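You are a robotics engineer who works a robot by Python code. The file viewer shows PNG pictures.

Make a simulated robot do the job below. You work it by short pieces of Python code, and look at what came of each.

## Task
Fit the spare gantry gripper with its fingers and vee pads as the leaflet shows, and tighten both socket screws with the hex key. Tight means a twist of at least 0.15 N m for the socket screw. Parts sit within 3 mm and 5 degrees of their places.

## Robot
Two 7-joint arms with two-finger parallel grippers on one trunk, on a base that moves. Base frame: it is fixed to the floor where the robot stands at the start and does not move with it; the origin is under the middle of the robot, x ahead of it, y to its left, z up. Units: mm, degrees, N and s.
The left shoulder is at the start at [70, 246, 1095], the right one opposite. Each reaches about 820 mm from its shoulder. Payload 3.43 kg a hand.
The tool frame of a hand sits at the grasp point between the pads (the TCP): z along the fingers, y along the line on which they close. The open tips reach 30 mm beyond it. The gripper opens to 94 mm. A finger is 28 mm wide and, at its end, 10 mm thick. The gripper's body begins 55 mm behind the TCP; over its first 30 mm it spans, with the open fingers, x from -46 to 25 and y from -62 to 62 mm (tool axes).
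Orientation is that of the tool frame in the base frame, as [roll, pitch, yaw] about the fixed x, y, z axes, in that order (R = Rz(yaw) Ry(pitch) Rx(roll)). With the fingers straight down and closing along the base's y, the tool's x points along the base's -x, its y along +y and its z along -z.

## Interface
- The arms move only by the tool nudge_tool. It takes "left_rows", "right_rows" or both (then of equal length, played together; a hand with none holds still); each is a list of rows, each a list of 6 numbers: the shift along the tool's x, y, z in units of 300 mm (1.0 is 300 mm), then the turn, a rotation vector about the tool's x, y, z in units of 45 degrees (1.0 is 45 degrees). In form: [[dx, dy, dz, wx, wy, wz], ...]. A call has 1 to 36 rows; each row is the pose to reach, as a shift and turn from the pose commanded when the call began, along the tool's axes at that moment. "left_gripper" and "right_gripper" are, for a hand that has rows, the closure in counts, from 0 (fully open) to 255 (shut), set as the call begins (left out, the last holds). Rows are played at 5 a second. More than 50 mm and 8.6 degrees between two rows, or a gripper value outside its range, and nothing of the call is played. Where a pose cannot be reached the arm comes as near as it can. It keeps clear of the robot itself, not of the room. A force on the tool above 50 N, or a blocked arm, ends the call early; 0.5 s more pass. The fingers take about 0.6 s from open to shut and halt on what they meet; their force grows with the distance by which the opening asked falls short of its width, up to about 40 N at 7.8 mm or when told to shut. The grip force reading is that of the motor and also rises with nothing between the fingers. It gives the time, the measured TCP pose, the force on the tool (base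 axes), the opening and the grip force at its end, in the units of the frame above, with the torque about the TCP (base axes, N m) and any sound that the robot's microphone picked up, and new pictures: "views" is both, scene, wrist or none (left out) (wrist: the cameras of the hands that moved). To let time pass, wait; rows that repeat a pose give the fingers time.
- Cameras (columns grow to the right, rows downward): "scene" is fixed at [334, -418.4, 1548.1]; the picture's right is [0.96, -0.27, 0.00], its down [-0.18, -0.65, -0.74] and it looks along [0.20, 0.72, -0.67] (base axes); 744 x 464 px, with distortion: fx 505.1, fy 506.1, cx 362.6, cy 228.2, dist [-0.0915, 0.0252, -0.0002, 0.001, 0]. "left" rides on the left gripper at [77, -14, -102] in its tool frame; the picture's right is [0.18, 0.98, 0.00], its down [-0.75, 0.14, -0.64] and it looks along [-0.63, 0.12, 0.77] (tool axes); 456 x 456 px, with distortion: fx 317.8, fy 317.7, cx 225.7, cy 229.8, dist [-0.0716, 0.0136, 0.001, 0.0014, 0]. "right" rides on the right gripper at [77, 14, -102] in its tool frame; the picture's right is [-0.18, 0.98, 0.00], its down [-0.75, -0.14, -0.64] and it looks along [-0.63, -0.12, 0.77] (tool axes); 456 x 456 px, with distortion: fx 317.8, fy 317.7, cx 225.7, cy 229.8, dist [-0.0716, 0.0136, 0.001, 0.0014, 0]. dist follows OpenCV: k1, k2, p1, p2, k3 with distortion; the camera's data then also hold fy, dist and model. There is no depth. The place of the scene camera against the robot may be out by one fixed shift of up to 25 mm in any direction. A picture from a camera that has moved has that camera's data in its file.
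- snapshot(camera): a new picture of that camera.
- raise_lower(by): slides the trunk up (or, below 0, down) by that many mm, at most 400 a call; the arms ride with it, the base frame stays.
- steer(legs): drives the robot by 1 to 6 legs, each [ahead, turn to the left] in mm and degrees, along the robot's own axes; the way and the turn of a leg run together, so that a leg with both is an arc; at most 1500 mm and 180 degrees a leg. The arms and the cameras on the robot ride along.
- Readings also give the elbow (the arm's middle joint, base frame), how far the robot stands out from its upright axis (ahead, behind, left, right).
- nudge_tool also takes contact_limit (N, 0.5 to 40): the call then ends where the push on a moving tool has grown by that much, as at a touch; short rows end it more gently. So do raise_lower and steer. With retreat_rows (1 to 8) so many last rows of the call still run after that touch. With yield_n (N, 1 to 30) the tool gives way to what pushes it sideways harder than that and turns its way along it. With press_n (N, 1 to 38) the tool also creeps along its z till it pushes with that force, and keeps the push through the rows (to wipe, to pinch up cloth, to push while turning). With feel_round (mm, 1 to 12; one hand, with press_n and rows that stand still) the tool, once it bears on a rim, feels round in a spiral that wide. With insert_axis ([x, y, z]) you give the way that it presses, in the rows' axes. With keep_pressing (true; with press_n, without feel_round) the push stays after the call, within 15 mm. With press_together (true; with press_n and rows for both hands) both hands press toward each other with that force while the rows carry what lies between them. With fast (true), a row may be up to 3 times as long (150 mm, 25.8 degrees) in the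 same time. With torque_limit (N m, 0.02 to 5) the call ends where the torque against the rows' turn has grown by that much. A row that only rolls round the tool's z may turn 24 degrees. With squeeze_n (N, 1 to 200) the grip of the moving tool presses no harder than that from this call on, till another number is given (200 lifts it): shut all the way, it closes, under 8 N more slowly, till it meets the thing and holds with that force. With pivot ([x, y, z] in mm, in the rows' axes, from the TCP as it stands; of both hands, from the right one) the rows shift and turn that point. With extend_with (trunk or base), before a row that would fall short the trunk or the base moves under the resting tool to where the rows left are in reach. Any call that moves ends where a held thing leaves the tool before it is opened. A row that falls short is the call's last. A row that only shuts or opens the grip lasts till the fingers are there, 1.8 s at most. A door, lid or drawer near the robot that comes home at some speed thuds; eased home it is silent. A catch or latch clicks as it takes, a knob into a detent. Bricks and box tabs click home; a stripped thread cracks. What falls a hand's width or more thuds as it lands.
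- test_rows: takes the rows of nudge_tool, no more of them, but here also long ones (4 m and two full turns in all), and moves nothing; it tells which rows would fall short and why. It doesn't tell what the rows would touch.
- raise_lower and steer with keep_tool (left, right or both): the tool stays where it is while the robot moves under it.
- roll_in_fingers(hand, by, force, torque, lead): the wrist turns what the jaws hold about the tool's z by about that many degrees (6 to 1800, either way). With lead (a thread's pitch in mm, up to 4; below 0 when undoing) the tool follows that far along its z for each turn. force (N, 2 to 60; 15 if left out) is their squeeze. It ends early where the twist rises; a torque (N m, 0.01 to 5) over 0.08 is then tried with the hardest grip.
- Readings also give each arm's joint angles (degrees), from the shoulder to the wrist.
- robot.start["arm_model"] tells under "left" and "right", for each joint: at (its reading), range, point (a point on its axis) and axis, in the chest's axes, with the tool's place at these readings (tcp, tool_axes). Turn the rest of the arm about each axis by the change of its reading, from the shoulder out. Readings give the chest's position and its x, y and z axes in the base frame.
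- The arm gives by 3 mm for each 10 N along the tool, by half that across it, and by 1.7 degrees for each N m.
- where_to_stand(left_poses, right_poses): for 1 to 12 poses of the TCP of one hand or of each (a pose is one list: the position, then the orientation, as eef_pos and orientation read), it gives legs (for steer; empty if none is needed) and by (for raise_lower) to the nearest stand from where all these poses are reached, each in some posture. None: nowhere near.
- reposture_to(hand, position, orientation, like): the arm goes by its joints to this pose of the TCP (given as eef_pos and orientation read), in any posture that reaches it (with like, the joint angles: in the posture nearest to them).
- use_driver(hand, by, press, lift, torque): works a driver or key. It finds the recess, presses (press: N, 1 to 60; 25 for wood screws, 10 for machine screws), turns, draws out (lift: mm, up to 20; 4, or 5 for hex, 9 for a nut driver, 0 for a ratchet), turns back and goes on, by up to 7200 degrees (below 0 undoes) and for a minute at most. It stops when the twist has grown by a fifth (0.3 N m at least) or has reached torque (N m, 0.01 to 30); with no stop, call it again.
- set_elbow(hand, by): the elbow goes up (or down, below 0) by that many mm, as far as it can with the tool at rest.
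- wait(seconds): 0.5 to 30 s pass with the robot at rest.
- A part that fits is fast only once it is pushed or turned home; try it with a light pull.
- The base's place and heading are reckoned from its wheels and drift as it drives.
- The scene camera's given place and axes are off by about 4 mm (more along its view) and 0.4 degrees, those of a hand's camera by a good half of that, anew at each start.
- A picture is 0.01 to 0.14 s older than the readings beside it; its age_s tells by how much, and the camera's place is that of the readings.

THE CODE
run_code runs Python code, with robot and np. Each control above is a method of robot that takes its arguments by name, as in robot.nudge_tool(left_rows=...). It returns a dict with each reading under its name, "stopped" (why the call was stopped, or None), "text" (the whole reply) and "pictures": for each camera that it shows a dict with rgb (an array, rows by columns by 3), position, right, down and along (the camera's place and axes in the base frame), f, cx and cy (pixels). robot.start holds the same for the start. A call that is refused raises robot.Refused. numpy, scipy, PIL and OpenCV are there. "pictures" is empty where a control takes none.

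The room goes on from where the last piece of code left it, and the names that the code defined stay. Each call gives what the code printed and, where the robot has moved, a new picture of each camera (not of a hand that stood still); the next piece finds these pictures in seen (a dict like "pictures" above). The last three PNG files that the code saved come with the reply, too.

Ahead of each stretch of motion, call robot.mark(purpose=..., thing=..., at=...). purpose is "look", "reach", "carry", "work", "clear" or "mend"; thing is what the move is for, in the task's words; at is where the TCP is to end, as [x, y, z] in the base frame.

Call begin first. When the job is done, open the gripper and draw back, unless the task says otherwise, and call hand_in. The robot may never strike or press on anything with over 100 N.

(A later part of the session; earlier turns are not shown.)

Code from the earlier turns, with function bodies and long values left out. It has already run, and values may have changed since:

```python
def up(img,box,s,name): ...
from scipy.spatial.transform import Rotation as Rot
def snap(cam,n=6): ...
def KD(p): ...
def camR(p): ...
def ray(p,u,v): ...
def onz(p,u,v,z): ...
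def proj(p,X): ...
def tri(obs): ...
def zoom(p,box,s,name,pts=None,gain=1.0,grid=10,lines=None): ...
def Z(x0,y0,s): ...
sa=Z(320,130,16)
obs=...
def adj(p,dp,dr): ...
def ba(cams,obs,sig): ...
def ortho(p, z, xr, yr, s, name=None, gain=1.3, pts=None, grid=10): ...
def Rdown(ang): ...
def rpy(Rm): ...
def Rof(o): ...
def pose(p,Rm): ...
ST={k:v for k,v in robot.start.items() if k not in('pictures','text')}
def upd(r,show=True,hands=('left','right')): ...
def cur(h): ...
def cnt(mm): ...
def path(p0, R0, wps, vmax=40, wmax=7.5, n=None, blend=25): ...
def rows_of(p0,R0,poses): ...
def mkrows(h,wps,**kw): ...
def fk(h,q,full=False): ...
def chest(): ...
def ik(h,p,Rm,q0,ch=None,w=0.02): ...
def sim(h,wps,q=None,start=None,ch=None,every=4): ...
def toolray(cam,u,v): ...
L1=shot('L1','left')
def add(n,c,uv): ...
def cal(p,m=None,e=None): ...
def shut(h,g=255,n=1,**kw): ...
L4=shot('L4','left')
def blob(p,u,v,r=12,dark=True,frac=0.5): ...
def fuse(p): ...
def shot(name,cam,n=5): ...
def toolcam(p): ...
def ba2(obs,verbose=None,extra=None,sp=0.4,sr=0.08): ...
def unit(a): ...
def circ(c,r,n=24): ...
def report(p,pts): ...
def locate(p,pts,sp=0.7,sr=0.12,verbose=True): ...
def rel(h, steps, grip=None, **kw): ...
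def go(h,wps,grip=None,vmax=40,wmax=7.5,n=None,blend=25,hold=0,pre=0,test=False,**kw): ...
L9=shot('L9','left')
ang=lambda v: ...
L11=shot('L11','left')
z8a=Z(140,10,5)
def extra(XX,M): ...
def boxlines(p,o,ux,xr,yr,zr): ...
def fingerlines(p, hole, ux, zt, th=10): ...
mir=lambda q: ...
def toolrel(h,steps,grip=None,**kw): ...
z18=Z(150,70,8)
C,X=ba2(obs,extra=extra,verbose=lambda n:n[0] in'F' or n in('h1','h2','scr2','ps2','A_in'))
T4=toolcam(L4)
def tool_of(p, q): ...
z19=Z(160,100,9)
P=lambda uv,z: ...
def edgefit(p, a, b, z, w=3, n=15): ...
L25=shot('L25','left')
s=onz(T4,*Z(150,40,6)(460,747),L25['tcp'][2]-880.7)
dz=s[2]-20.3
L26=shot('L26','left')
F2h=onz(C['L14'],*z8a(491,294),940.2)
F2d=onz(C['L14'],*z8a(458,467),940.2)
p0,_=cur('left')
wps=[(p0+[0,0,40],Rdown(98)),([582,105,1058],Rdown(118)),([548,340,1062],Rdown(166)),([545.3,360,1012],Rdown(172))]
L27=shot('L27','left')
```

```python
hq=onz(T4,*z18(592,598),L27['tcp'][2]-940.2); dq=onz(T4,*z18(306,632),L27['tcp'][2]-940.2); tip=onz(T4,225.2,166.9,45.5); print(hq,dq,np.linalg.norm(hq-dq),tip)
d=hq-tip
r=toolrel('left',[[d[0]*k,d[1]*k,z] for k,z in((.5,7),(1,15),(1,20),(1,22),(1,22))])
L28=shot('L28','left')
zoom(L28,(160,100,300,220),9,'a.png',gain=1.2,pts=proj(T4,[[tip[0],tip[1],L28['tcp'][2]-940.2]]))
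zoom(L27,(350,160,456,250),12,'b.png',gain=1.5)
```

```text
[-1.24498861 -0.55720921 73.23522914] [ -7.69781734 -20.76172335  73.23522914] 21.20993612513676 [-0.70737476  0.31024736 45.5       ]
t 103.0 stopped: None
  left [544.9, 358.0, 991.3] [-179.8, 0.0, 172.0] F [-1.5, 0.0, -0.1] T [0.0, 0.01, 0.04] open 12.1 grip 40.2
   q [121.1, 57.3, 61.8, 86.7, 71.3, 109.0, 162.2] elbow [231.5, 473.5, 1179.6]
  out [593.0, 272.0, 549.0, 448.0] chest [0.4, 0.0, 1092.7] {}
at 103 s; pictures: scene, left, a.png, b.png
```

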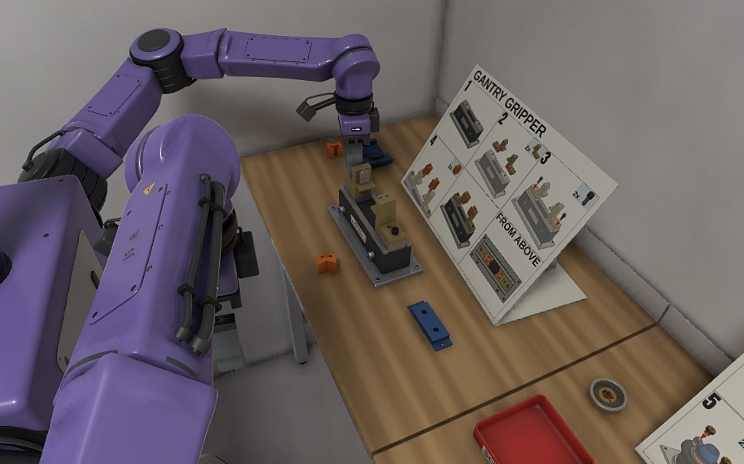

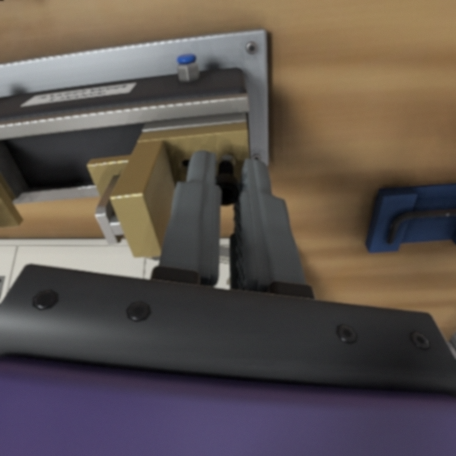

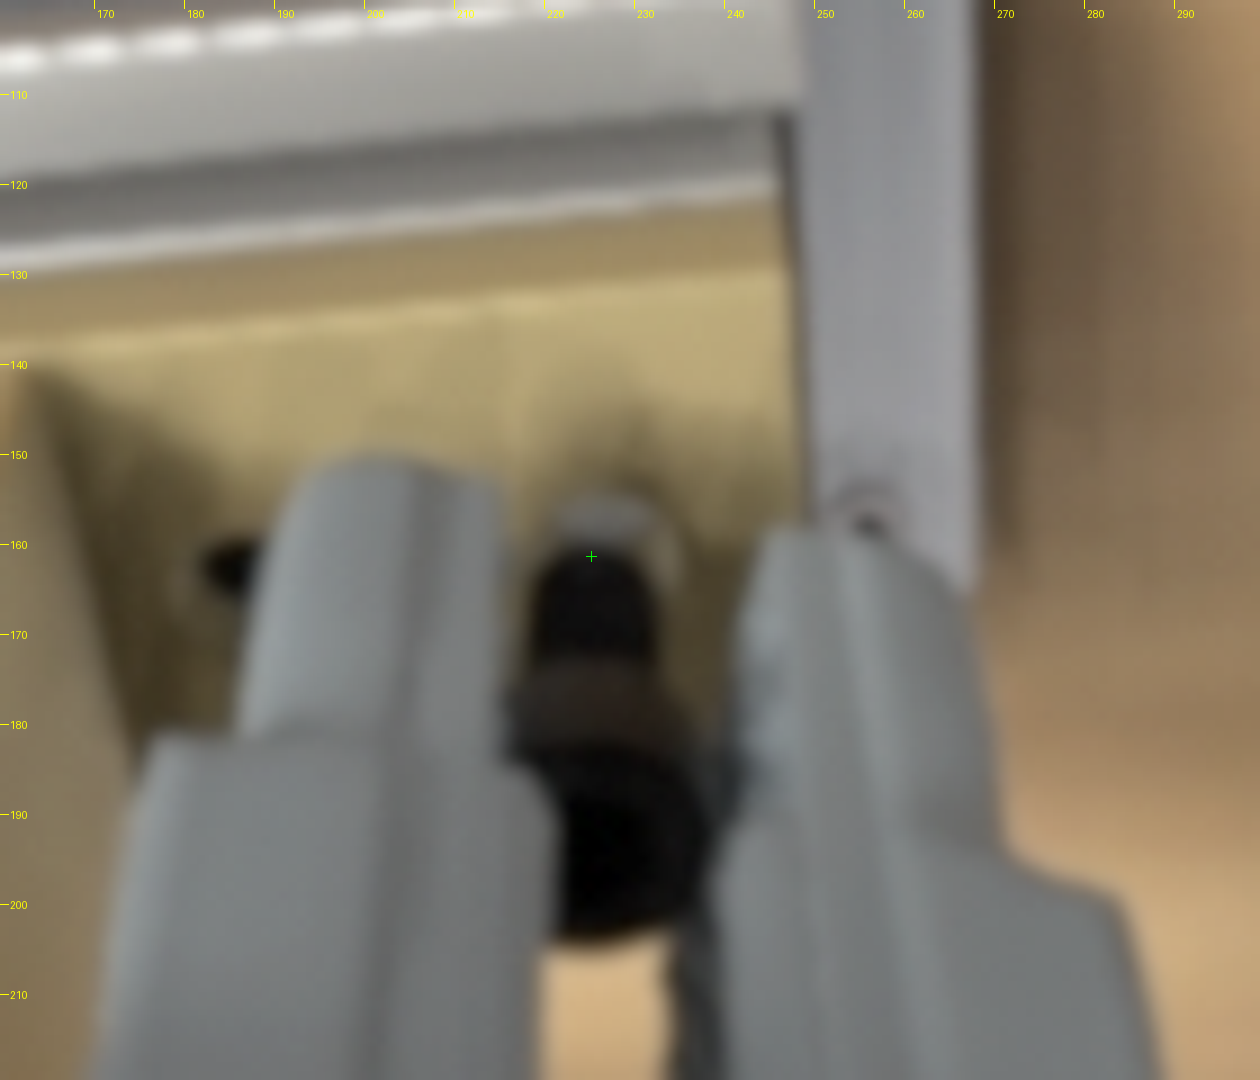

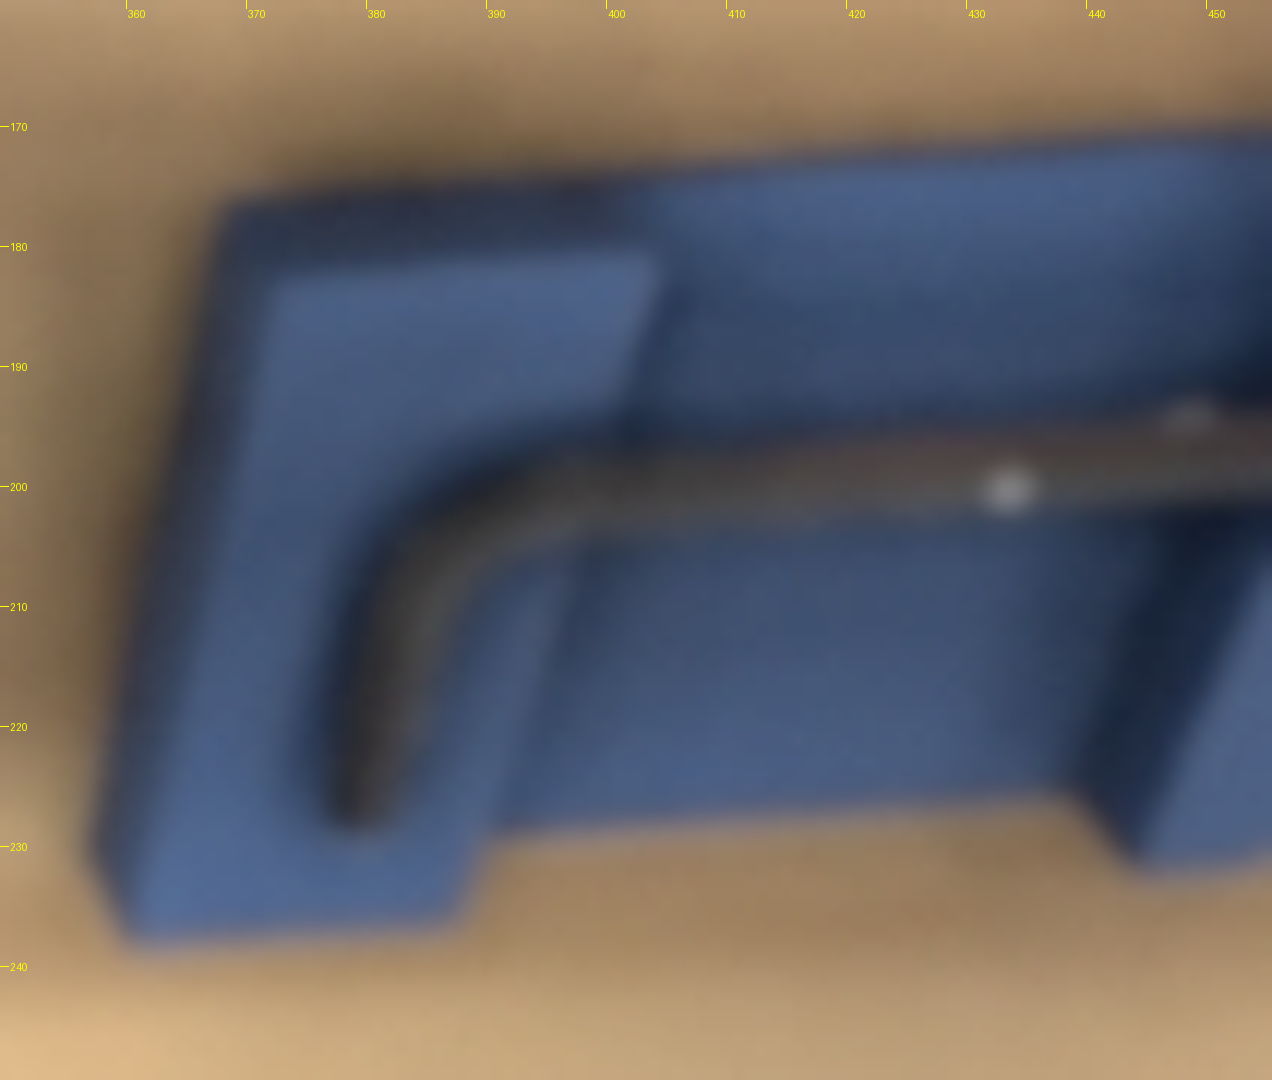

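```python
c27=cal(L27)
pts=[(onz(c27,*z18(745,352),940.2),z19(790,268)),(onz(c27,*z18(820,617),861.6),z19(870,525)),(onz(c27,*z18(128,432),940.2),z19(22,365))]
q28=locate(L28,pts,sr=0.05,sp=1.0)
hq=tool_of(q28,onz(c27,*z18(592,598),940.2)); print(hq, onz(T4,*z19(607,560),L28['tcp'][2]-940.2))
d=hq-tip; dx,dy=float(np.clip(d[0],-1,1)),float(np.clip(d[1],-1.2,1.2)); print(dx,dy)
r=toolrel('left',[[dx,dy,z] for z in (1,3,5,7,9,11,13,15,17,19,21)],contact_limit=4)
L29=shot('L29','left'); zoom(L29,(160,100,300,220),9,'a.png',gain=1.2)
```

```text
err [-0.66  0.92 -0.06 -0.   -0.03 -0.02] res [[0.2, -0.2], [-0.4, 0.7], [0.1, -0.2]] tcp [544.11 358.53 991.66] [-179.85    0.03  171.96]
[-0.97150317  0.85936677 51.46246181] [-0.73738895  1.26330674 51.47937865]
-0.26412840099614243 0.5491194038118614
t 105.9 stopped: stopped in row 11 (left hand): the force on the tool changed by as much as was asked; the commanded pose now lies on the row's line, as far along as the tool got
  left [545.5, 359.3, 973.6] [-179.8, 0.0, 172.0] F [-0.6, 0.6, 0.6] T [0.0, 0.0, -0.02] open 12.1 grip 39.8
   q [119.2, 57.6, 61.8, 87.1, 71.5, 106.5, 163.5] elbow [230.8, 478.5, 1167.3]
  out [594.0, 272.0, 550.0, 448.0] chest [0.2, 0.0, 1092.7] {}
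at 106 s; pictures: scene, left, a.png
```

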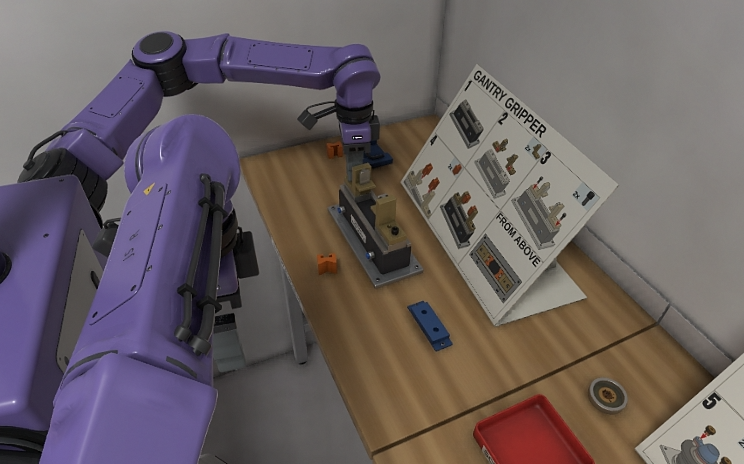

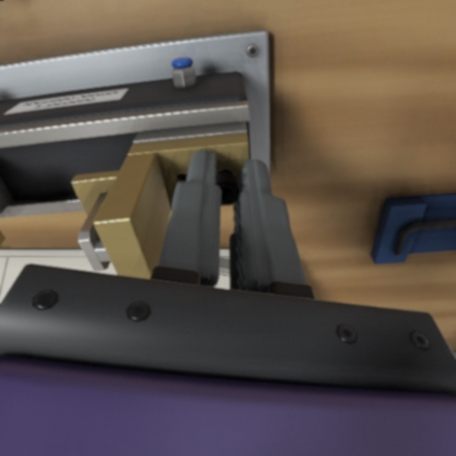

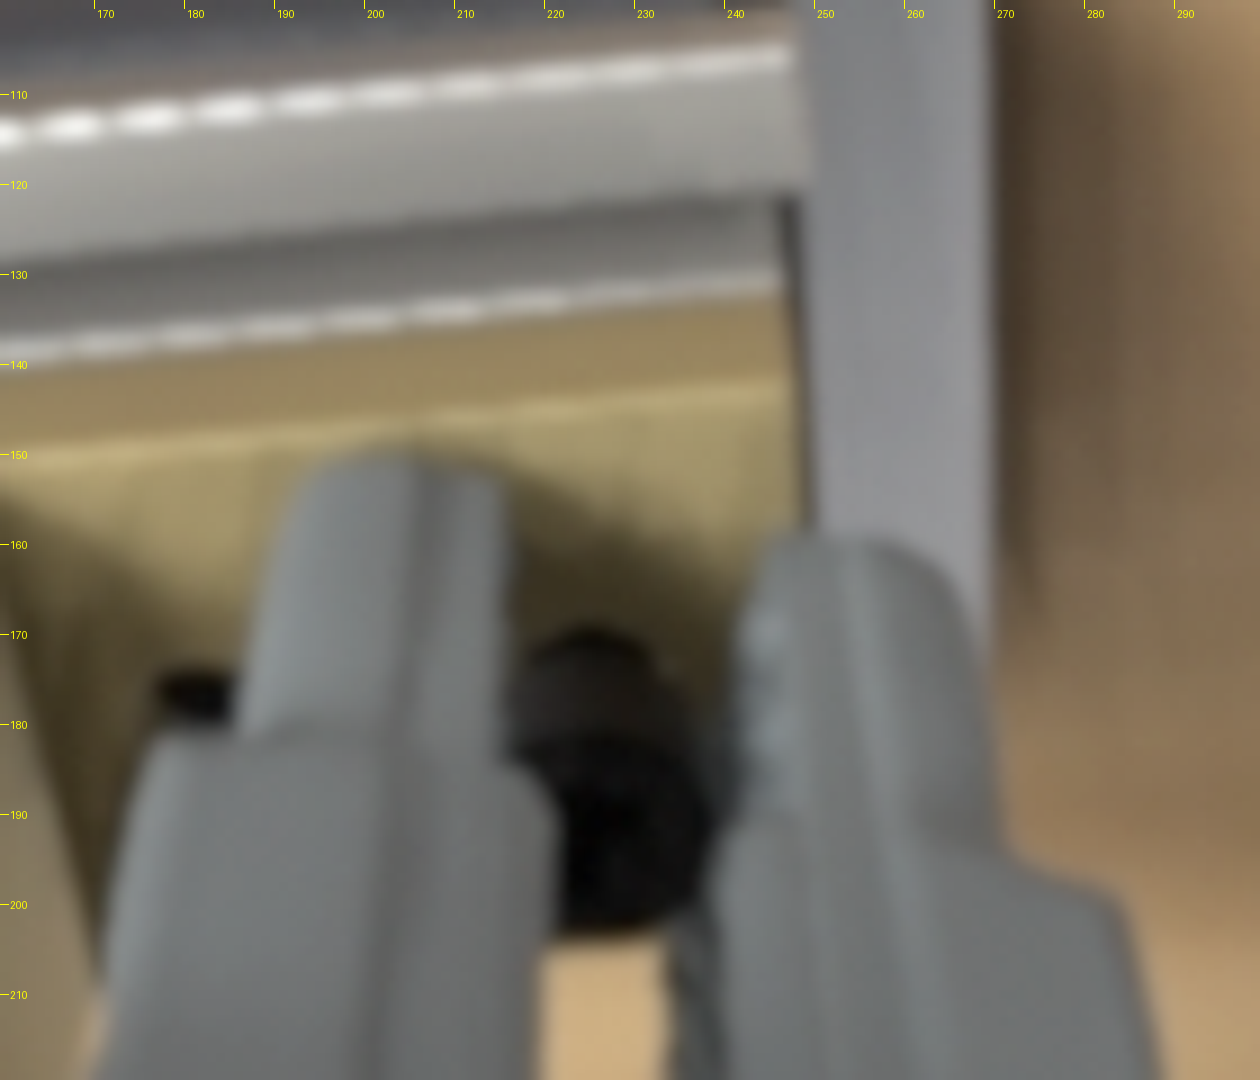

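```python
robot.mark(purpose='work',thing='second socket screw',at=[545.5,359.3,972.7])
angs=np.r_[5,14,np.arange(28,245,14.4),250,254]
rows=[[0,0,0,0,0,float(a/45)] for a in angs]
print(robot.test_rows(left_rows=rows)['text'])
r=upd(robot.nudge_tool(left_rows=rows,press_n=3,torque_limit=0.12),hands=('left',))
L30=shot('L30','left'); zoom(L30,(130,60,330,260),6,'a.png',gain=1.2)
```

```text
every row is in reach
t 110.4 stopped: None
  left [545.6, 359.6, 972.5] [180.0, 0.2, -82.0] F [-1.4, 3.1, 2.5] T [0.04, 0.08, 0.01] open 12.0 grip 40.3
   q [128.3, 53.8, 48.3, 87.1, 81.2, 99.5, -88.8] elbow [229.7, 467.6, 1197.5]
  out [597.0, 272.0, 543.0, 447.0] chest [0.8, 0.8, 1093.3] {}
at 110 s; pictures: scene, left, a.png
```

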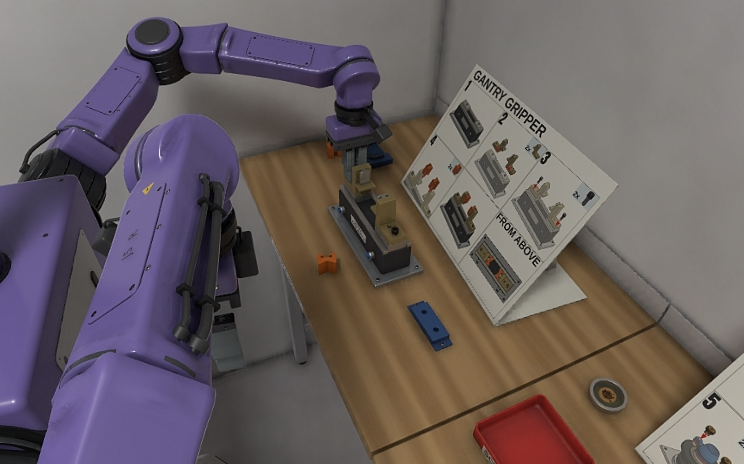

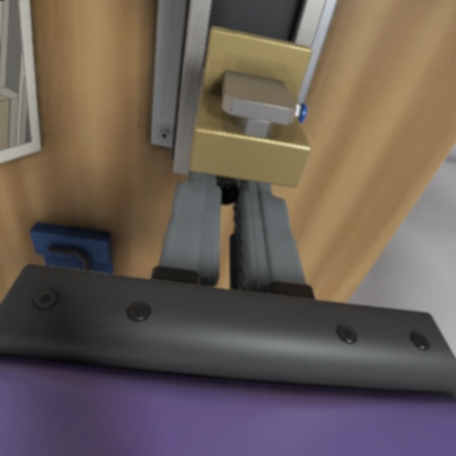

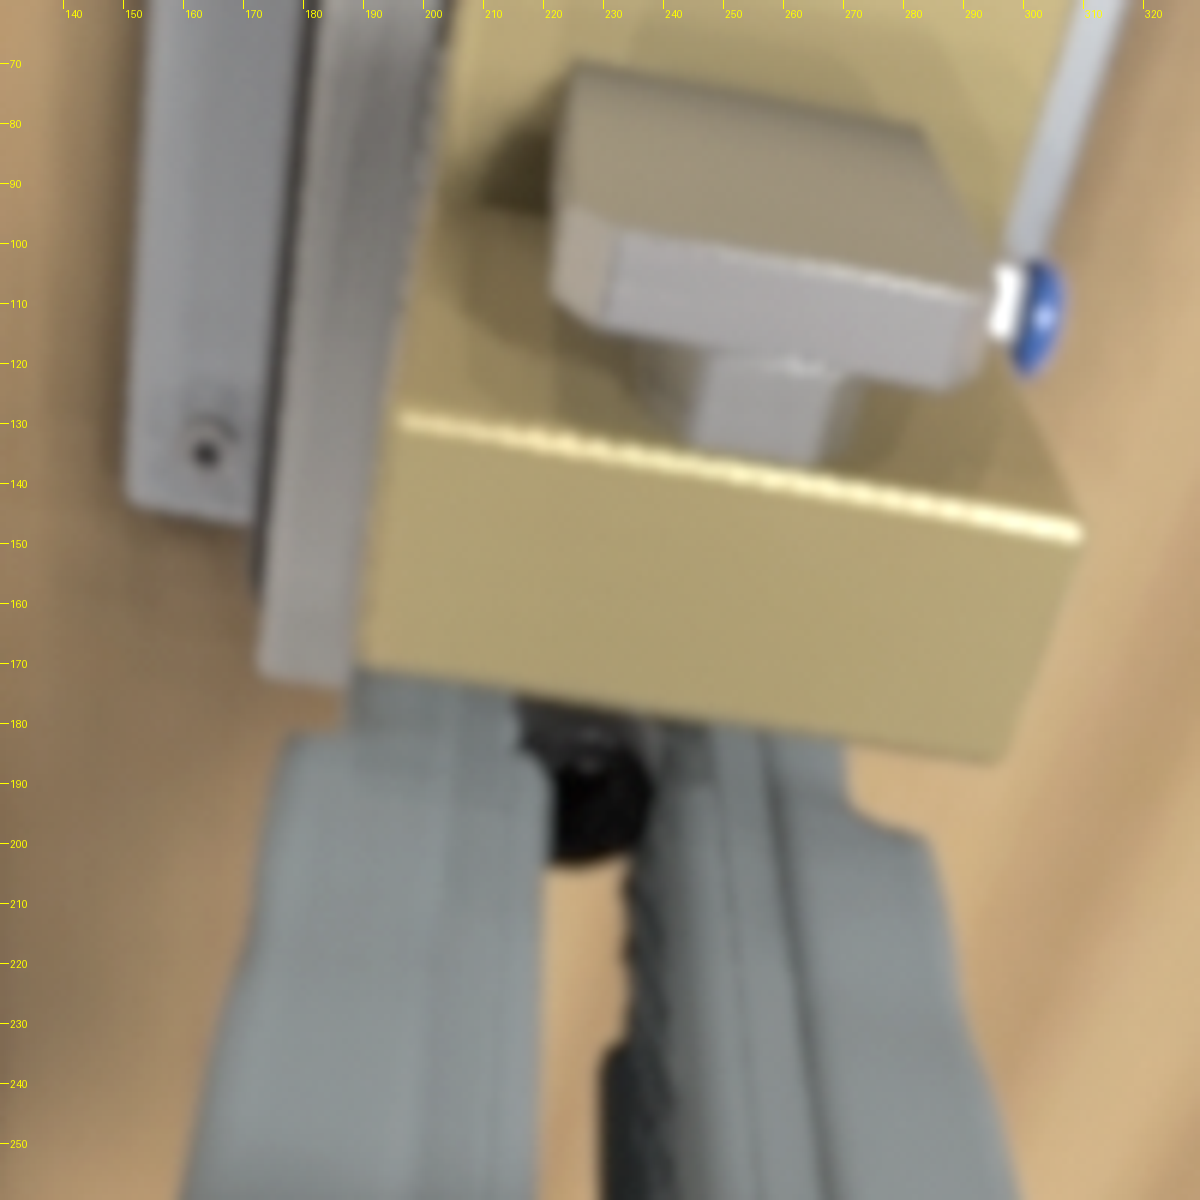

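```python
robot.mark(purpose='clear',thing='second socket screw',at=[545,362,1045])
r=rel('left',[[0,0,0],[0,0,7],[0,1,28],[0,2,55],[0,3,72]],grip=cnt(30))
L31=shot('L31','left')
zoom(L31,(0,0,456,300),3,'a.png',grid=20)
zoom(L9,(0,160,456,310),3,'b.png',grid=20,gain=1.2)
zoom(L4,(330,0,456,300),4,'c.png',grid=20,gain=1.2)
```

```text
t 112.6 stopped: None
  left [546.3, 360.6, 1043.9] [179.9, 0.2, -82.3] F [-0.7, 0.7, -0.1] T [-0.02, 0.02, 0.02] open 30.0 grip 0.1
   q [135.3, 50.7, 47.8, 82.5, 81.7, 109.2, -96.0] elbow [225.5, 457.8, 1224.7]
  out [597.0, 272.0, 532.0, 448.0] chest [-0.3, 0.3, 1094.2] {}
at 113 s; pictures: scene, left, a.png, b.png, c.png
```

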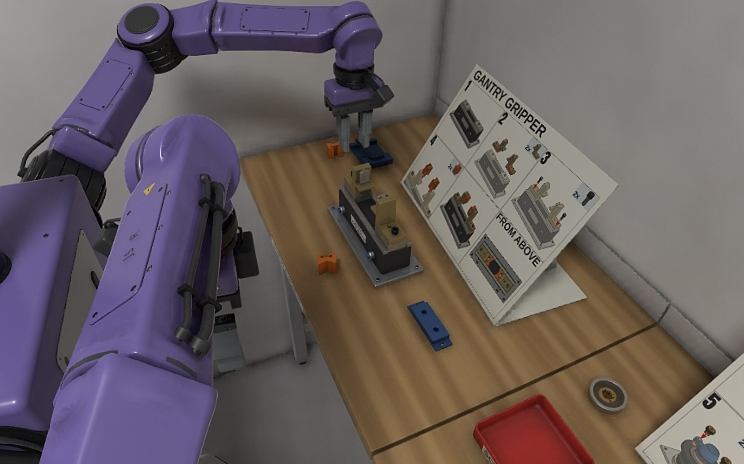

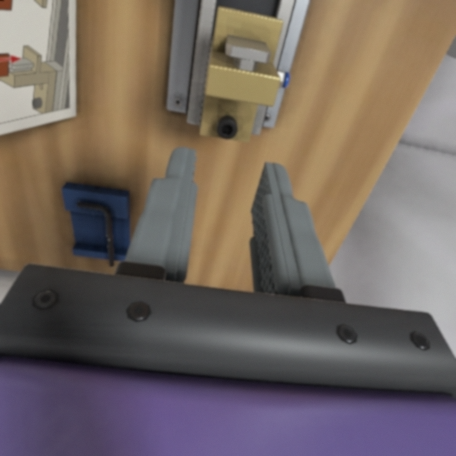

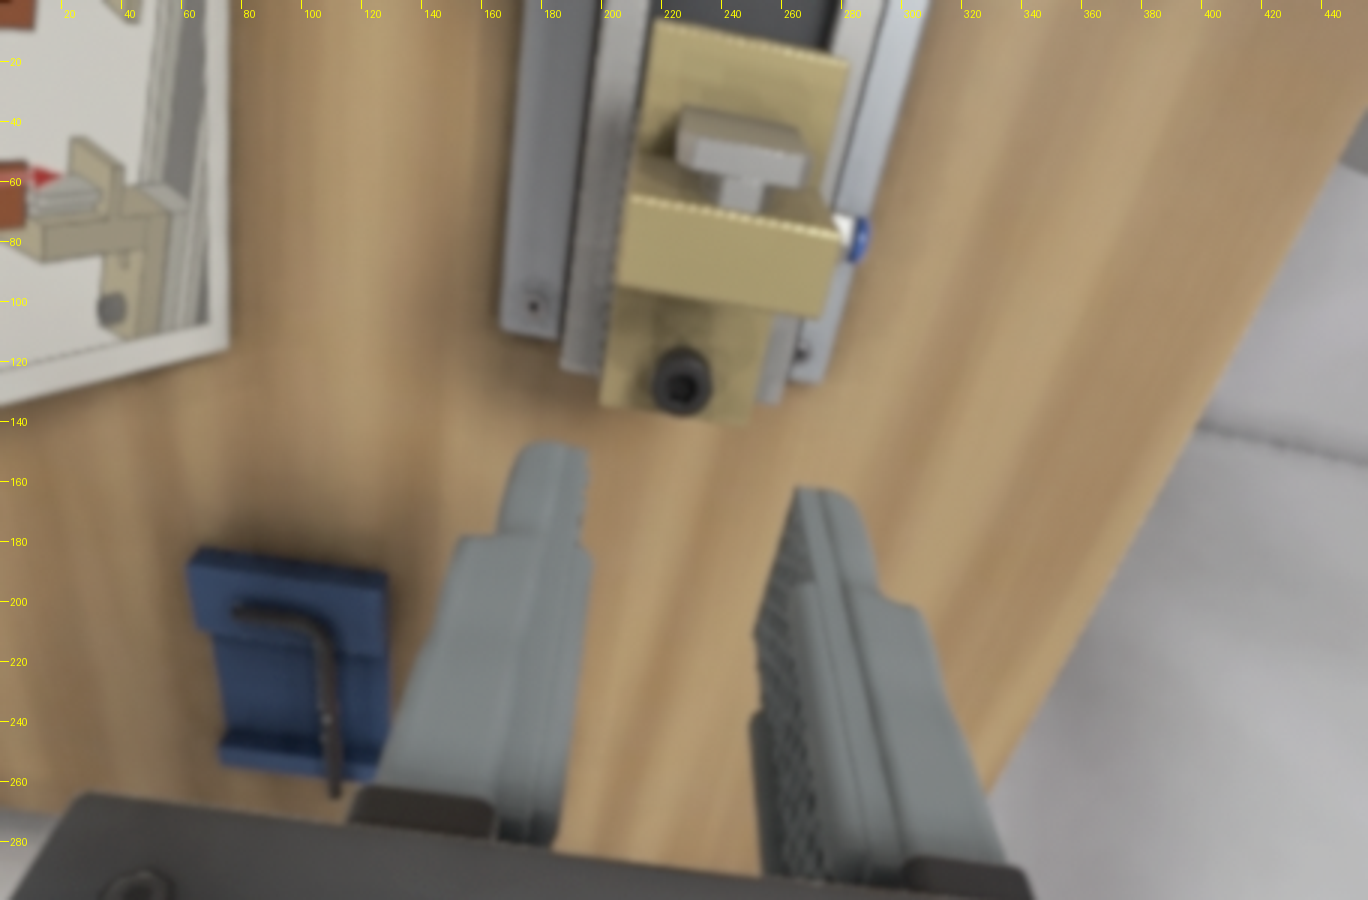

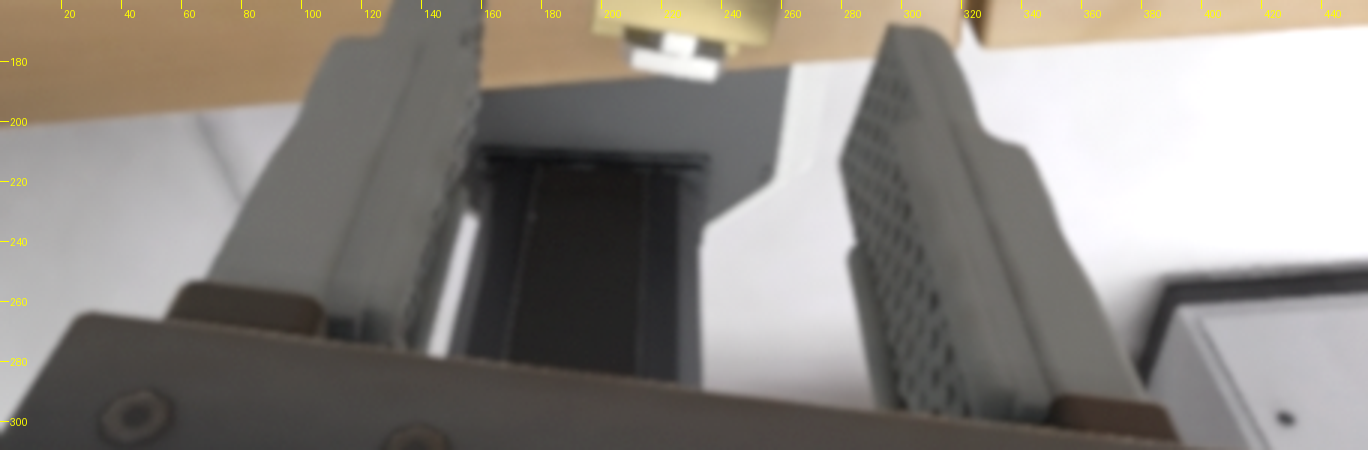

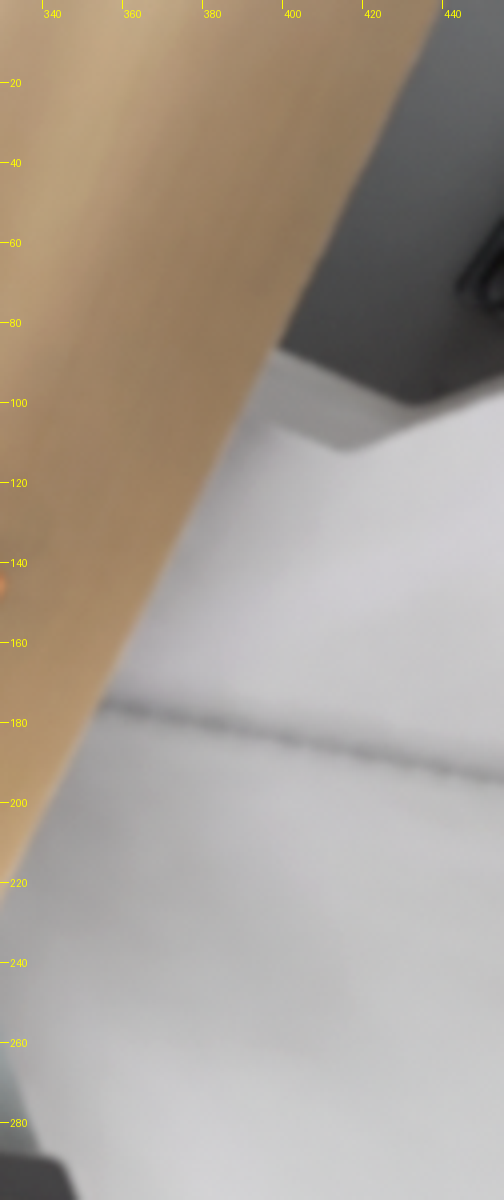

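```python
c31=cal(L31);c4=C['L4'];c9=C['L9'];z3=Z(0,0,3);z9b=Z(0,160,3);z4c=Z(330,0,4)
print('wall',[onz(c31,*z3(*u),0).round(0) for u in((1200,425),(1365,463))],[onz(c4,*z4c(*u),0).round(0) for u in((100,704),(500,778))],onz(c9,*z9b(200,115),0).round(0),onz(c9,*z9b(245,200),0).round(0))
print('table end',[onz(c31,*z3(*u),849).round(0) for u in((0,806),(55,813))],onz(C['S0'],240,158,849).round(0),onz(C['S0'],437,116,849).round(0))
print('table front',[onz(c31,*z3(*u),849).round(0) for u in((1365,115),(985,800))],[onz(c9,*z9b(*u),849).round(0) for u in((0,125),(950,52))])
for z in(200,250,300): print('column foot',z,onz(c9,*z9b(482,145),z).round(0),onz(c9,*z9b(710,157),z).round(0),'base corner',onz(c9,*z9b(775,180),z).round(0),onz(c4,*z4c(415,405),z).round(0),onz(c4,*z4c(345,452),z-150).round(0))
S=C['S0']
def onx(p,u,v,x):
    d=ray(p,u,v); o=np.array(p['position'],float); return o+d*(x-o[0])/d[0]
for x in (80,110,140): print(x,[onx(S,*u,x).round(0) for u in((76,175),(82,229),(57,360),(60,375),(100,222),(20,428))])
# key
zk=Z(350,160,12)
zoom(L31,(50,170,140,275),11,'a.png',gain=1.6)
```

```text
wall [array([-239.,  561.,    0.]), array([-491.,  529.,    0.])] [array([-165.,  575.,    0.]), array([-642.,  506.,    0.])] [-207.  562.    0.] [-358.  535.    0.]
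table end [array([772., 689., 849.]), array([746., 685., 849.])] [332. 631. 849.] [867. 690. 849.]
table front [array([377., 262., 849.]), array([339., 540., 849.])] [array([399., 129., 849.]), array([ 435., -135.,  849.])]
column foot 200 [-90. 130. 200.] [ -94. -128.  200.] base corner [-123. -206.  200.] [-118.  200.  200.] [-197.  266.   50.]
column foot 250 [-52. 119. 250.] [ -56. -124.  250.] base corner [ -84. -197.  250.] [-81. 196. 250.] [-162.  260.  100.]
column foot 300 [-15. 109. 300.] [ -18. -120.  300.] base corner [ -44. -189.  300.] [-45. 192. 300.] [-127.  253.  150.]
80 [array([  80.,  295., 1086.]), array([  80.,  224., 1033.]), array([  80.,  -17., 1034.]), array([  80.,  -29., 1021.]), array([ 80., 307., 977.]), array([  80., -129., 1082.])]
110 [array([ 110.,  212., 1138.]), array([ 110.,  150., 1091.]), array([ 110.,  -64., 1092.]), array([ 110.,  -75., 1081.]), array([ 110.,  223., 1042.]), array([ 110., -164., 1135.])]
140 [array([ 140.,  129., 1190.]), array([ 140.,   75., 1150.]), array([ 140., -111., 1150.]), array([ 140., -121., 1140.]), array([ 140.,  138., 1107.]), array([ 140., -198., 1187.])]
at 113 s; pictures: a.png
```

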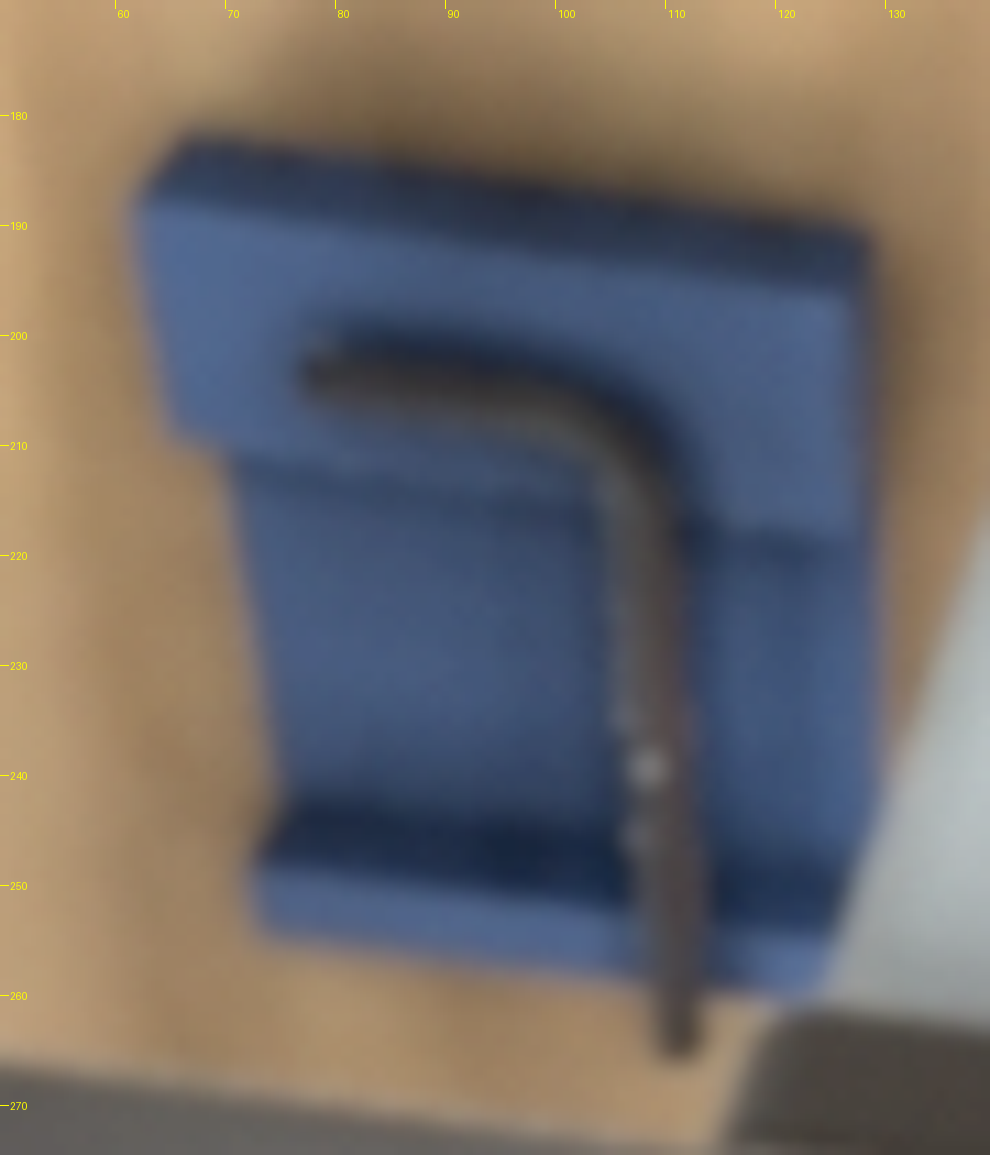

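```python
zk2=Z(50,170,11); z31=Z(0,0,3)
for n,uv in dict(r1=zk(272,280),r2=zk(128,945),r3=zk(460,928),r4=zk(662,250),r5=zk(1140,878),rs1=zk(1009,490),ps4=z18(820,617),F2h=z18(592,598),rf=zk(1072,792)).items(): add(n,'L27',uv)
for n,uv in dict(r1=zk2(852,292),r2=zk2(130,198),r3=zk2(168,438),r4=zk2(858,535),r5=zk2(250,868),r6=zk2(262,935),rs1=zk2(647,767),ps4=z31(534,305),ps3=z31(801,355),ktip=zk2(680,1055),kend=zk2(300,372),rf=zk2(282,795)).items(): add(n,'L31',uv)
add('kend','L27',zk(355,825)); add('ktip','S0',sa(572,148)); add('kend','S0',sa(1022,408))
for n,uv in dict(r1=sa(745,565),r2=sa(1170,460),r3=sa(1080,360),r4=sa(668,452),r5=sa(910,165),r6=sa(880,125)).items(): add(n,'S0',uv)
C,X=ba2(obs,extra=lambda XX,M: extra(XX,M)+list((np.array([XX[k][2] for k in('r1','r2','r3','r4','r5','r6')])-np.mean([XX[k][2] for k in('r1','r2','r3','r4','r5','r6')]))/0.3)+[(XX['ktip'][2]-XX['kend'][2])/0.3],verbose=lambda n:n[0] in'rkF')
zoom(L11,(0,0,150,250),4,'a.png',grid=20,gain=1.2); zoom(L1,(300,0,456,280),4,'b.png',grid=20,gain=1.2)
```

```text
left [ 1.3  -0.9   1.58 -0.13 -0.13 -0.15]
right [ 0.56  0.29 -1.03  0.05 -0.03 -0.08]
scene [ 6.48 -7.65 -9.47 -0.13 -0.15 -0.24]
  L0 [ 0.08 -0.06 -0.02 -0.03 -0.03  0.03]
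  L1 [-0.54 -0.13 -0.03  0.03  0.06  0.05]
  L11 [ 0.42 -0.31  0.2  -0.03 -0.07  0.01]
  L12 [-0.14  0.49 -0.06  0.05  0.02  0.01]
  L14 [-0.1  -0.02  0.04 -0.02  0.02 -0.01]
  L15 [ 0.15 -0.09 -0.63 -0.01 -0.06 -0.01]
  L18 [ 0.05  0.04  0.3  -0.03  0.    0.  ]
  L2 [ 0.43  0.17  0.03 -0.01 -0.   -0.04]
  L27 [ 0.02 -0.15 -0.15 -0.05  0.02 -0.03]
  L31 [ 0.17 -0.21 -0.   -0.02 -0.05  0.03]
  L4 [-0.39  0.26  0.13  0.06  0.08 -0.03]
  L5 [ 0.08  0.09  0.06  0.03 -0.02 -0.  ]
  L8 [-0.2  -0.12  0.06 -0.04  0.03  0.04]
  L9 [ 0.01  0.04 -0.   -0.   -0.01 -0.01]
  R0 [-0.04  0.02  0.07 -0.01 -0.    0.01]
F2h [544.7 358.7 940.7] [('L14', [-0.0, -0.0]), ('L27', [-0.0, 0.0])]
F1h [570.2 181.3 940.2] [('L18', [-0.2, 0.1]), ('L8', [-0.1, -0.2])]
F1d [567.4 202.  940.3] [('L18', [-0.3, 0.1]), ('L8', [-0.1, -0.3])]
F1e [588.2 172.  938.7] [('L18', [0.5, -0.2]), ('L8', [0.2, 0.4])]
r1 [611.  498.7 863.3] [('L27', [-0.1, -0.1]), ('L31', [-0.2, 0.2]), ('S0', [-0.2, 0.4])]
r2 [679.5 509.4 863.2] [('L27', [-0.1, 0.2]), ('L31', [0.1, 0.1]), ('S0', [-0.1, 0.1])]
r3 [675.7 538.7 863.3] [('L27', [-0.1, -0.1]), ('L31', [0.1, 0.2]), ('S0', [0.2, -0.1])]
r4 [606.6 528.8 863.3] [('L27', [0.0, 0.0]), ('L31', [-0.2, 0.0]), ('S0', [-0.7, 0.7])]
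r5 [666.7 599.  863.3] [('L27', [-0.1, -0.2]), ('L31', [-0.1, 0.1]), ('S0', [-0.0, -0.5])]
rs1 [623.3 562.7 868.9] [('L27', [0.1, 0.1]), ('L31', [0.1, -0.1])]
rf [667.5 599.9 850.4] [('L27', [-0.0, -0.0]), ('L31', [-0.0, 0.1])]
r6 [665.1 609.5 863.3] [('L31', [0.0, -0.0]), ('S0', [-0.0, -0.1])]
ktip [616.  609.7 867. ] [('L31', [0.1, 0.0]), ('S0', [0.2, -0.0])]
kend [661.6 522.4 867. ] [('L31', [0.1, 0.1]), ('L27', [-0.0, -0.0]), ('S0', [0.3, 0.1])]
at 113 s; pictures: a.png, b.png
```

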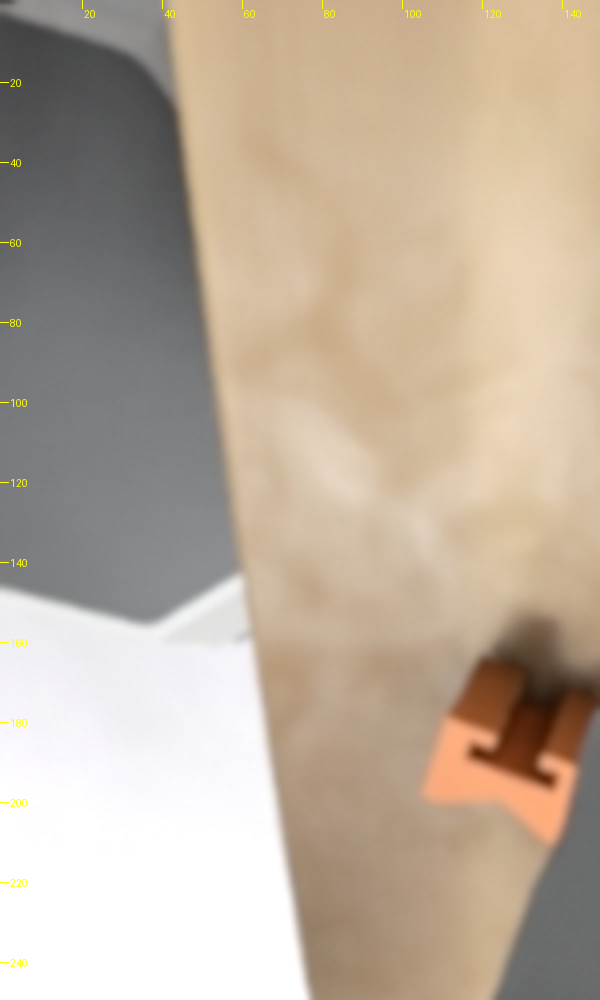

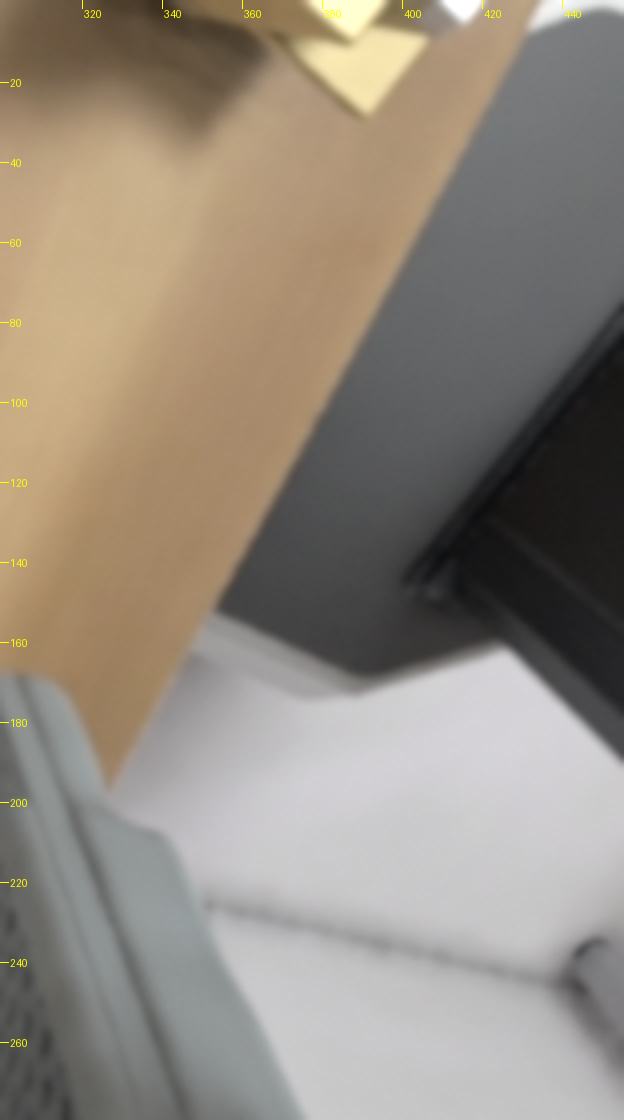

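```python
zz=Z(300,0,4); zy=Z(0,0,4)
print(tri([(C['L1'],*zz(368,678)),(C['L4'],*z4c(415,405))]), tri([(C['L1'],*zz(312,698)),(C['L4'],*z4c(345,452))]))
for z in(170,200,230): print(z,[onz(C['L11'],*zy(*u),z).round(0) for u in((150,625),(130,55),(240,572),(175,110))],onz(C['L1'],*zz(600,10),z).round(0))
print([onz(C['L11'],*zy(*u),z).round(0) for u,z in(((225,645),30),((225,645),100))],[onz(C['L0'],u,v,z).round(0) for u,v,z in((210,5,30),(210,5,100),(185,0,100),(216,0,100))])
print('legs',[onz(C['R0'],*z3(*u),0).round(0) for u in((668,222),(700,218),(606,243),(634,243))])
kdir=unit(98.9); ktip=X['ktip'].copy(); print(ang(X['ktip']-X['rs1']),ang(X['r2']-X['r1']),[(k,round(float((X[k]-ktip)@kdir),1),round(float((X[k]-ktip)@unit(8.9)),1)) for k in('r1','r3','r4','r5','r6','rs1','kend')])
def wall(p): return (595+0.139*p[0]-p[1])/1.0096
def stand(cx,cy,h,z=1094):
    return (np.array([cx,cy,z]),Rot.from_euler('z',h,degrees=True).as_matrix())
def arc(L,t):
    R_=L/np.radians(t); return R_*np.sin(np.radians(t)),R_*(1-np.cos(np.radians(t))),t
qL=np.array(ST['left_joint angles']); qR=np.array(ST['right_joint angles'])
for cx,cy,h in (arc(180,25),arc(175,30),arc(160,35),(150,90,20),(160,110,15),(140,70,25)):
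    ch=stand(cx,cy,h); c,A=ch; leg=A.T@(np.array([486,-70,1094])-c)
    print('--',round(cx),round(cy),h,'leg in robot frame',leg[:2].round(0))
    q=qL
    for p in([546,361,1044],[622,573,990],[622,573,884],[555,579,900]):
        for i in range(3): q,e,el=ik('left',p,Rdown(-82),q,ch)
        print('  L',p,q.round(0),round(e,1),el.round(0),'wall gap',round(wall(el)-75))
    q=qR
    for p in([520,150,1050],[570,181,1040],[545,359,1040]):
        for i in range(3): q,e,el=ik('right',p,Rdown(120),q,ch)
        print('  R',p,q.round(0),round(e,1),el.round(0))
```

```text
(array([-83.61302388, 195.59689605, 248.00665571]), [array([-0.4, -0.2]), array([0.5, 0.2])]) (array([-112.46542626,  250.34568791,  170.87924599]), [array([-0.3, -0.2]), array([0.3, 0.1])])
170 [array([  46., -251.,  170.]), array([ 42., 174., 170.]), array([ 120., -179.,  170.]), array([ 71., 150., 170.])] [  36. -206.  170.]
200 [array([  60., -230.,  200.]), array([ 56., 181., 200.]), array([ 131., -160.,  200.]), array([ 84., 158., 200.])] [  53. -200.  200.]
230 [array([  74., -210.,  230.]), array([ 71., 188., 230.]), array([ 143., -142.,  230.]), array([ 97., 165., 230.])] [  70. -194.  230.]
[array([  52., -346.,   30.]), array([  80., -299.,  100.])] [array([264., 102.,  30.]), array([259., 104., 100.]), array([259.,  24., 100.]), array([242., 121., 100.])]
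legs [array([ 490., -103.,    0.]), array([492., -65.,   0.]), array([ 499., -180.,    0.]), array([ 505., -147.,    0.])]
98.83447160469935 8.849583786311188 [('r1', -108.8, -22.2), ('r3', -79.4, 48.0), ('r4', -78.5, -21.9), ('r5', -18.4, 48.4), ('r6', -7.8, 48.4), ('rs1', -47.6, -0.1), ('kend', -93.3, 31.5)]
-- 174 39 25 leg in robot frame [ 237. -230.]
  L [546, 361, 1044] [132.  37.  63. 102.  90. 102. -83.] 0.0 [ 246.  511. 1249.] wall gap 42
  L [622, 573, 990] [ 117.   32.   54.   60.   88.  102. -120.] 0.0 [ 292.  514. 1195.] wall gap 46
  L [622, 573, 884] [ 106.   34.   56.   63.   88.   89. -112.] 0.0 [ 298.  525. 1149.] wall gap 36
  L [555, 579, 900] [ 115.   48.   53.   82.   83.   89. -107.] 0.0 [ 229.  557. 1167.] wall gap -5
  R [520, 150, 1050] [139.  28.  69. 116. 103.  93. -48.] 0.0 [ 556. -180. 1290.]
  R [570, 181, 1040] [135.  23.  65. 105. 101.  93. -55.] 0.0 [ 565. -151. 1280.]
  R [545, 359, 1040] [125. -12.  67.  61. 103. 102. -63.] 0.0 [ 516.   25. 1243.]
-- 167 45 30 leg in robot frame [ 219. -259.]
  L [546, 361, 1044] [128.  27.  66.  95.  92. 102. -85.] 0.0 [ 240.  497. 1251.] wall gap 55
  L [622, 573, 990] [ 112.   20.   57.   48.   89.  105. -124.] 0.0 [ 296.  493. 1184.] wall gap 67
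  L [622, 573, 884] [ 102.   22.   58.   51.   89.   92. -117.] 0.0 [ 299.  505. 1137.] wall gap 55
  L [555, 579, 900] [ 110.   38.   57.   74.   85.   90. -109.] 0.0 [ 229.  547. 1164.] wall gap 4
  R [520, 150, 1050] [140.  36.  67. 121. 100.  96. -46.] 0.0 [ 571. -180. 1279.]
  R [570, 181, 1040] [136.  32.  64. 110.  98.  95. -53.] 0.0 [ 580. -152. 1272.]
  R [545, 359, 1040] [125.  -3.  68.  70. 101. 100. -58.] 0.0 [ 539.   24. 1250.]
-- 150 47 35 leg in robot frame [ 208. -289.]
  L [546, 361, 1044] [125.  17.  68.  84.  92. 102. -90.] 0.0 [ 230.  474. 1248.] wall gap 76
  L [622, 573, 990] [ 101.   -3.   57.   11.   86.  116. -144.] 2.6 [ 323.  420. 1134.] wall gap 143
  L [622, 573, 884] [  94.    2.   61.   21.   88.  100. -131.] 0.0 [ 314.  443. 1098.] wall gap 119
  L [555, 579, 900] [ 104.   25.   62.   61.   85.   93. -115.] 0.0 [ 229.  524. 1149.] wall gap 27
  R [520, 150, 1050] [141.  45.  65. 124.  95. 100. -47.] 0.0 [ 578. -180. 1261.]
  R [570, 181, 1040] [137.  41.  62. 114.  93.  99. -53.] 0.0 [ 586. -153. 1257.]
  R [545, 359, 1040] [124.   6.  68.  76.  97. 101. -56.] 0.0 [ 553.   24. 1249.]
-- 150 90 20 leg in robot frame [ 261. -265.]
  L [546, 361, 1044] [131.  35.  65. 103.  91. 102. -75.] 0.0 [ 268.  549. 1251.] wall gap 8
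  L [622, 573, 990] [ 120.   37.   54.   69.   87.  101. -110.] 0.0 [ 287.  566. 1203.] wall gap -7
  L [622, 573, 884] [ 109.   38.   55.   72.   87.   88. -102.] 0.0 [ 297.  576. 1157.] wall gap -16
  L [555, 579, 900] [118.  52.  51.  90.  81.  89. -98.] 0.0 [ 230.  608. 1170.] wall gap -56
  R [520, 150, 1050] [139.  33.  68. 118. 100.  96. -56.] 0.0 [ 514. -183. 1280.]
  R [570, 181, 1040] [134.  27.  65. 106.  98.  95. -62.] 0.0 [ 527. -149. 1273.]
  R [545, 359, 1040] [125.  -8.  69.  67. 101. 100. -65.] 0.0 [ 500.   27. 1249.]
-- 160 110 15 leg in robot frame [ 268. -258.]
  L [546, 361, 1044] [135.  41.  63. 110.  90. 102. -69.] 0.0 [ 290.  577. 1249.] wall gap -18
  L [622, 573, 990] [ 127.   47.   50.   82.   84.  100. -103.] 0.0 [ 289.  604. 1206.] wall gap -44
  L [622, 573, 884] [115.  49.  51.  84.  84.  86. -95.] 0.0 [ 301.  612. 1165.] wall gap -51
  L [555, 579, 900] [125.  62.  47. 101.  77.  91. -93.] 0.0 [ 233.  640. 1165.] wall gap -87
  R [520, 150, 1050] [139.  31.  69. 118. 102.  95. -58.] 0.0 [ 499. -182. 1285.]
  R [570, 181, 1040] [134.  24.  67. 106. 100.  94. -64.] 0.0 [ 514. -147. 1278.]
  R [545, 359, 1040] [126. -11.  71.  68. 103.  99. -66.] 0.0 [ 493.   28. 1252.]
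-- 140 70 25 leg in robot frame [ 254. -273.]
  L [546, 361, 1044] [128.  28.  66.  94.  91. 102. -82.] 0.0 [ 249.  517. 1251.] wall gap 37
  L [622, 573, 990] [ 114.   25.   56.   53.   89.  104. -119.] 0.0 [ 291.  521. 1189.] wall gap 39
  L [622, 573, 884] [ 104.   26.   58.   56.   89.   91. -111.] 0.0 [ 296.  532. 1142.] wall gap 28
  L [555, 579, 900] [ 112.   41.   55.   78.   84.   89. -104.] 0.0 [ 228.  574. 1166.] wall gap -22
  R [520, 150, 1050] [139.  36.  66. 118.  98.  97. -54.] 0.0 [ 528. -184. 1275.]
  R [570, 181, 1040] [134.  30.  64. 106.  97.  96. -60.] 0.0 [ 539. -151. 1268.]
  R [545, 359, 1040] [124.  -5.  68.  67. 100. 101. -64.] 0.0 [ 507.   26. 1245.]
at 113 s; pictures: none, as the robot has not moved
```

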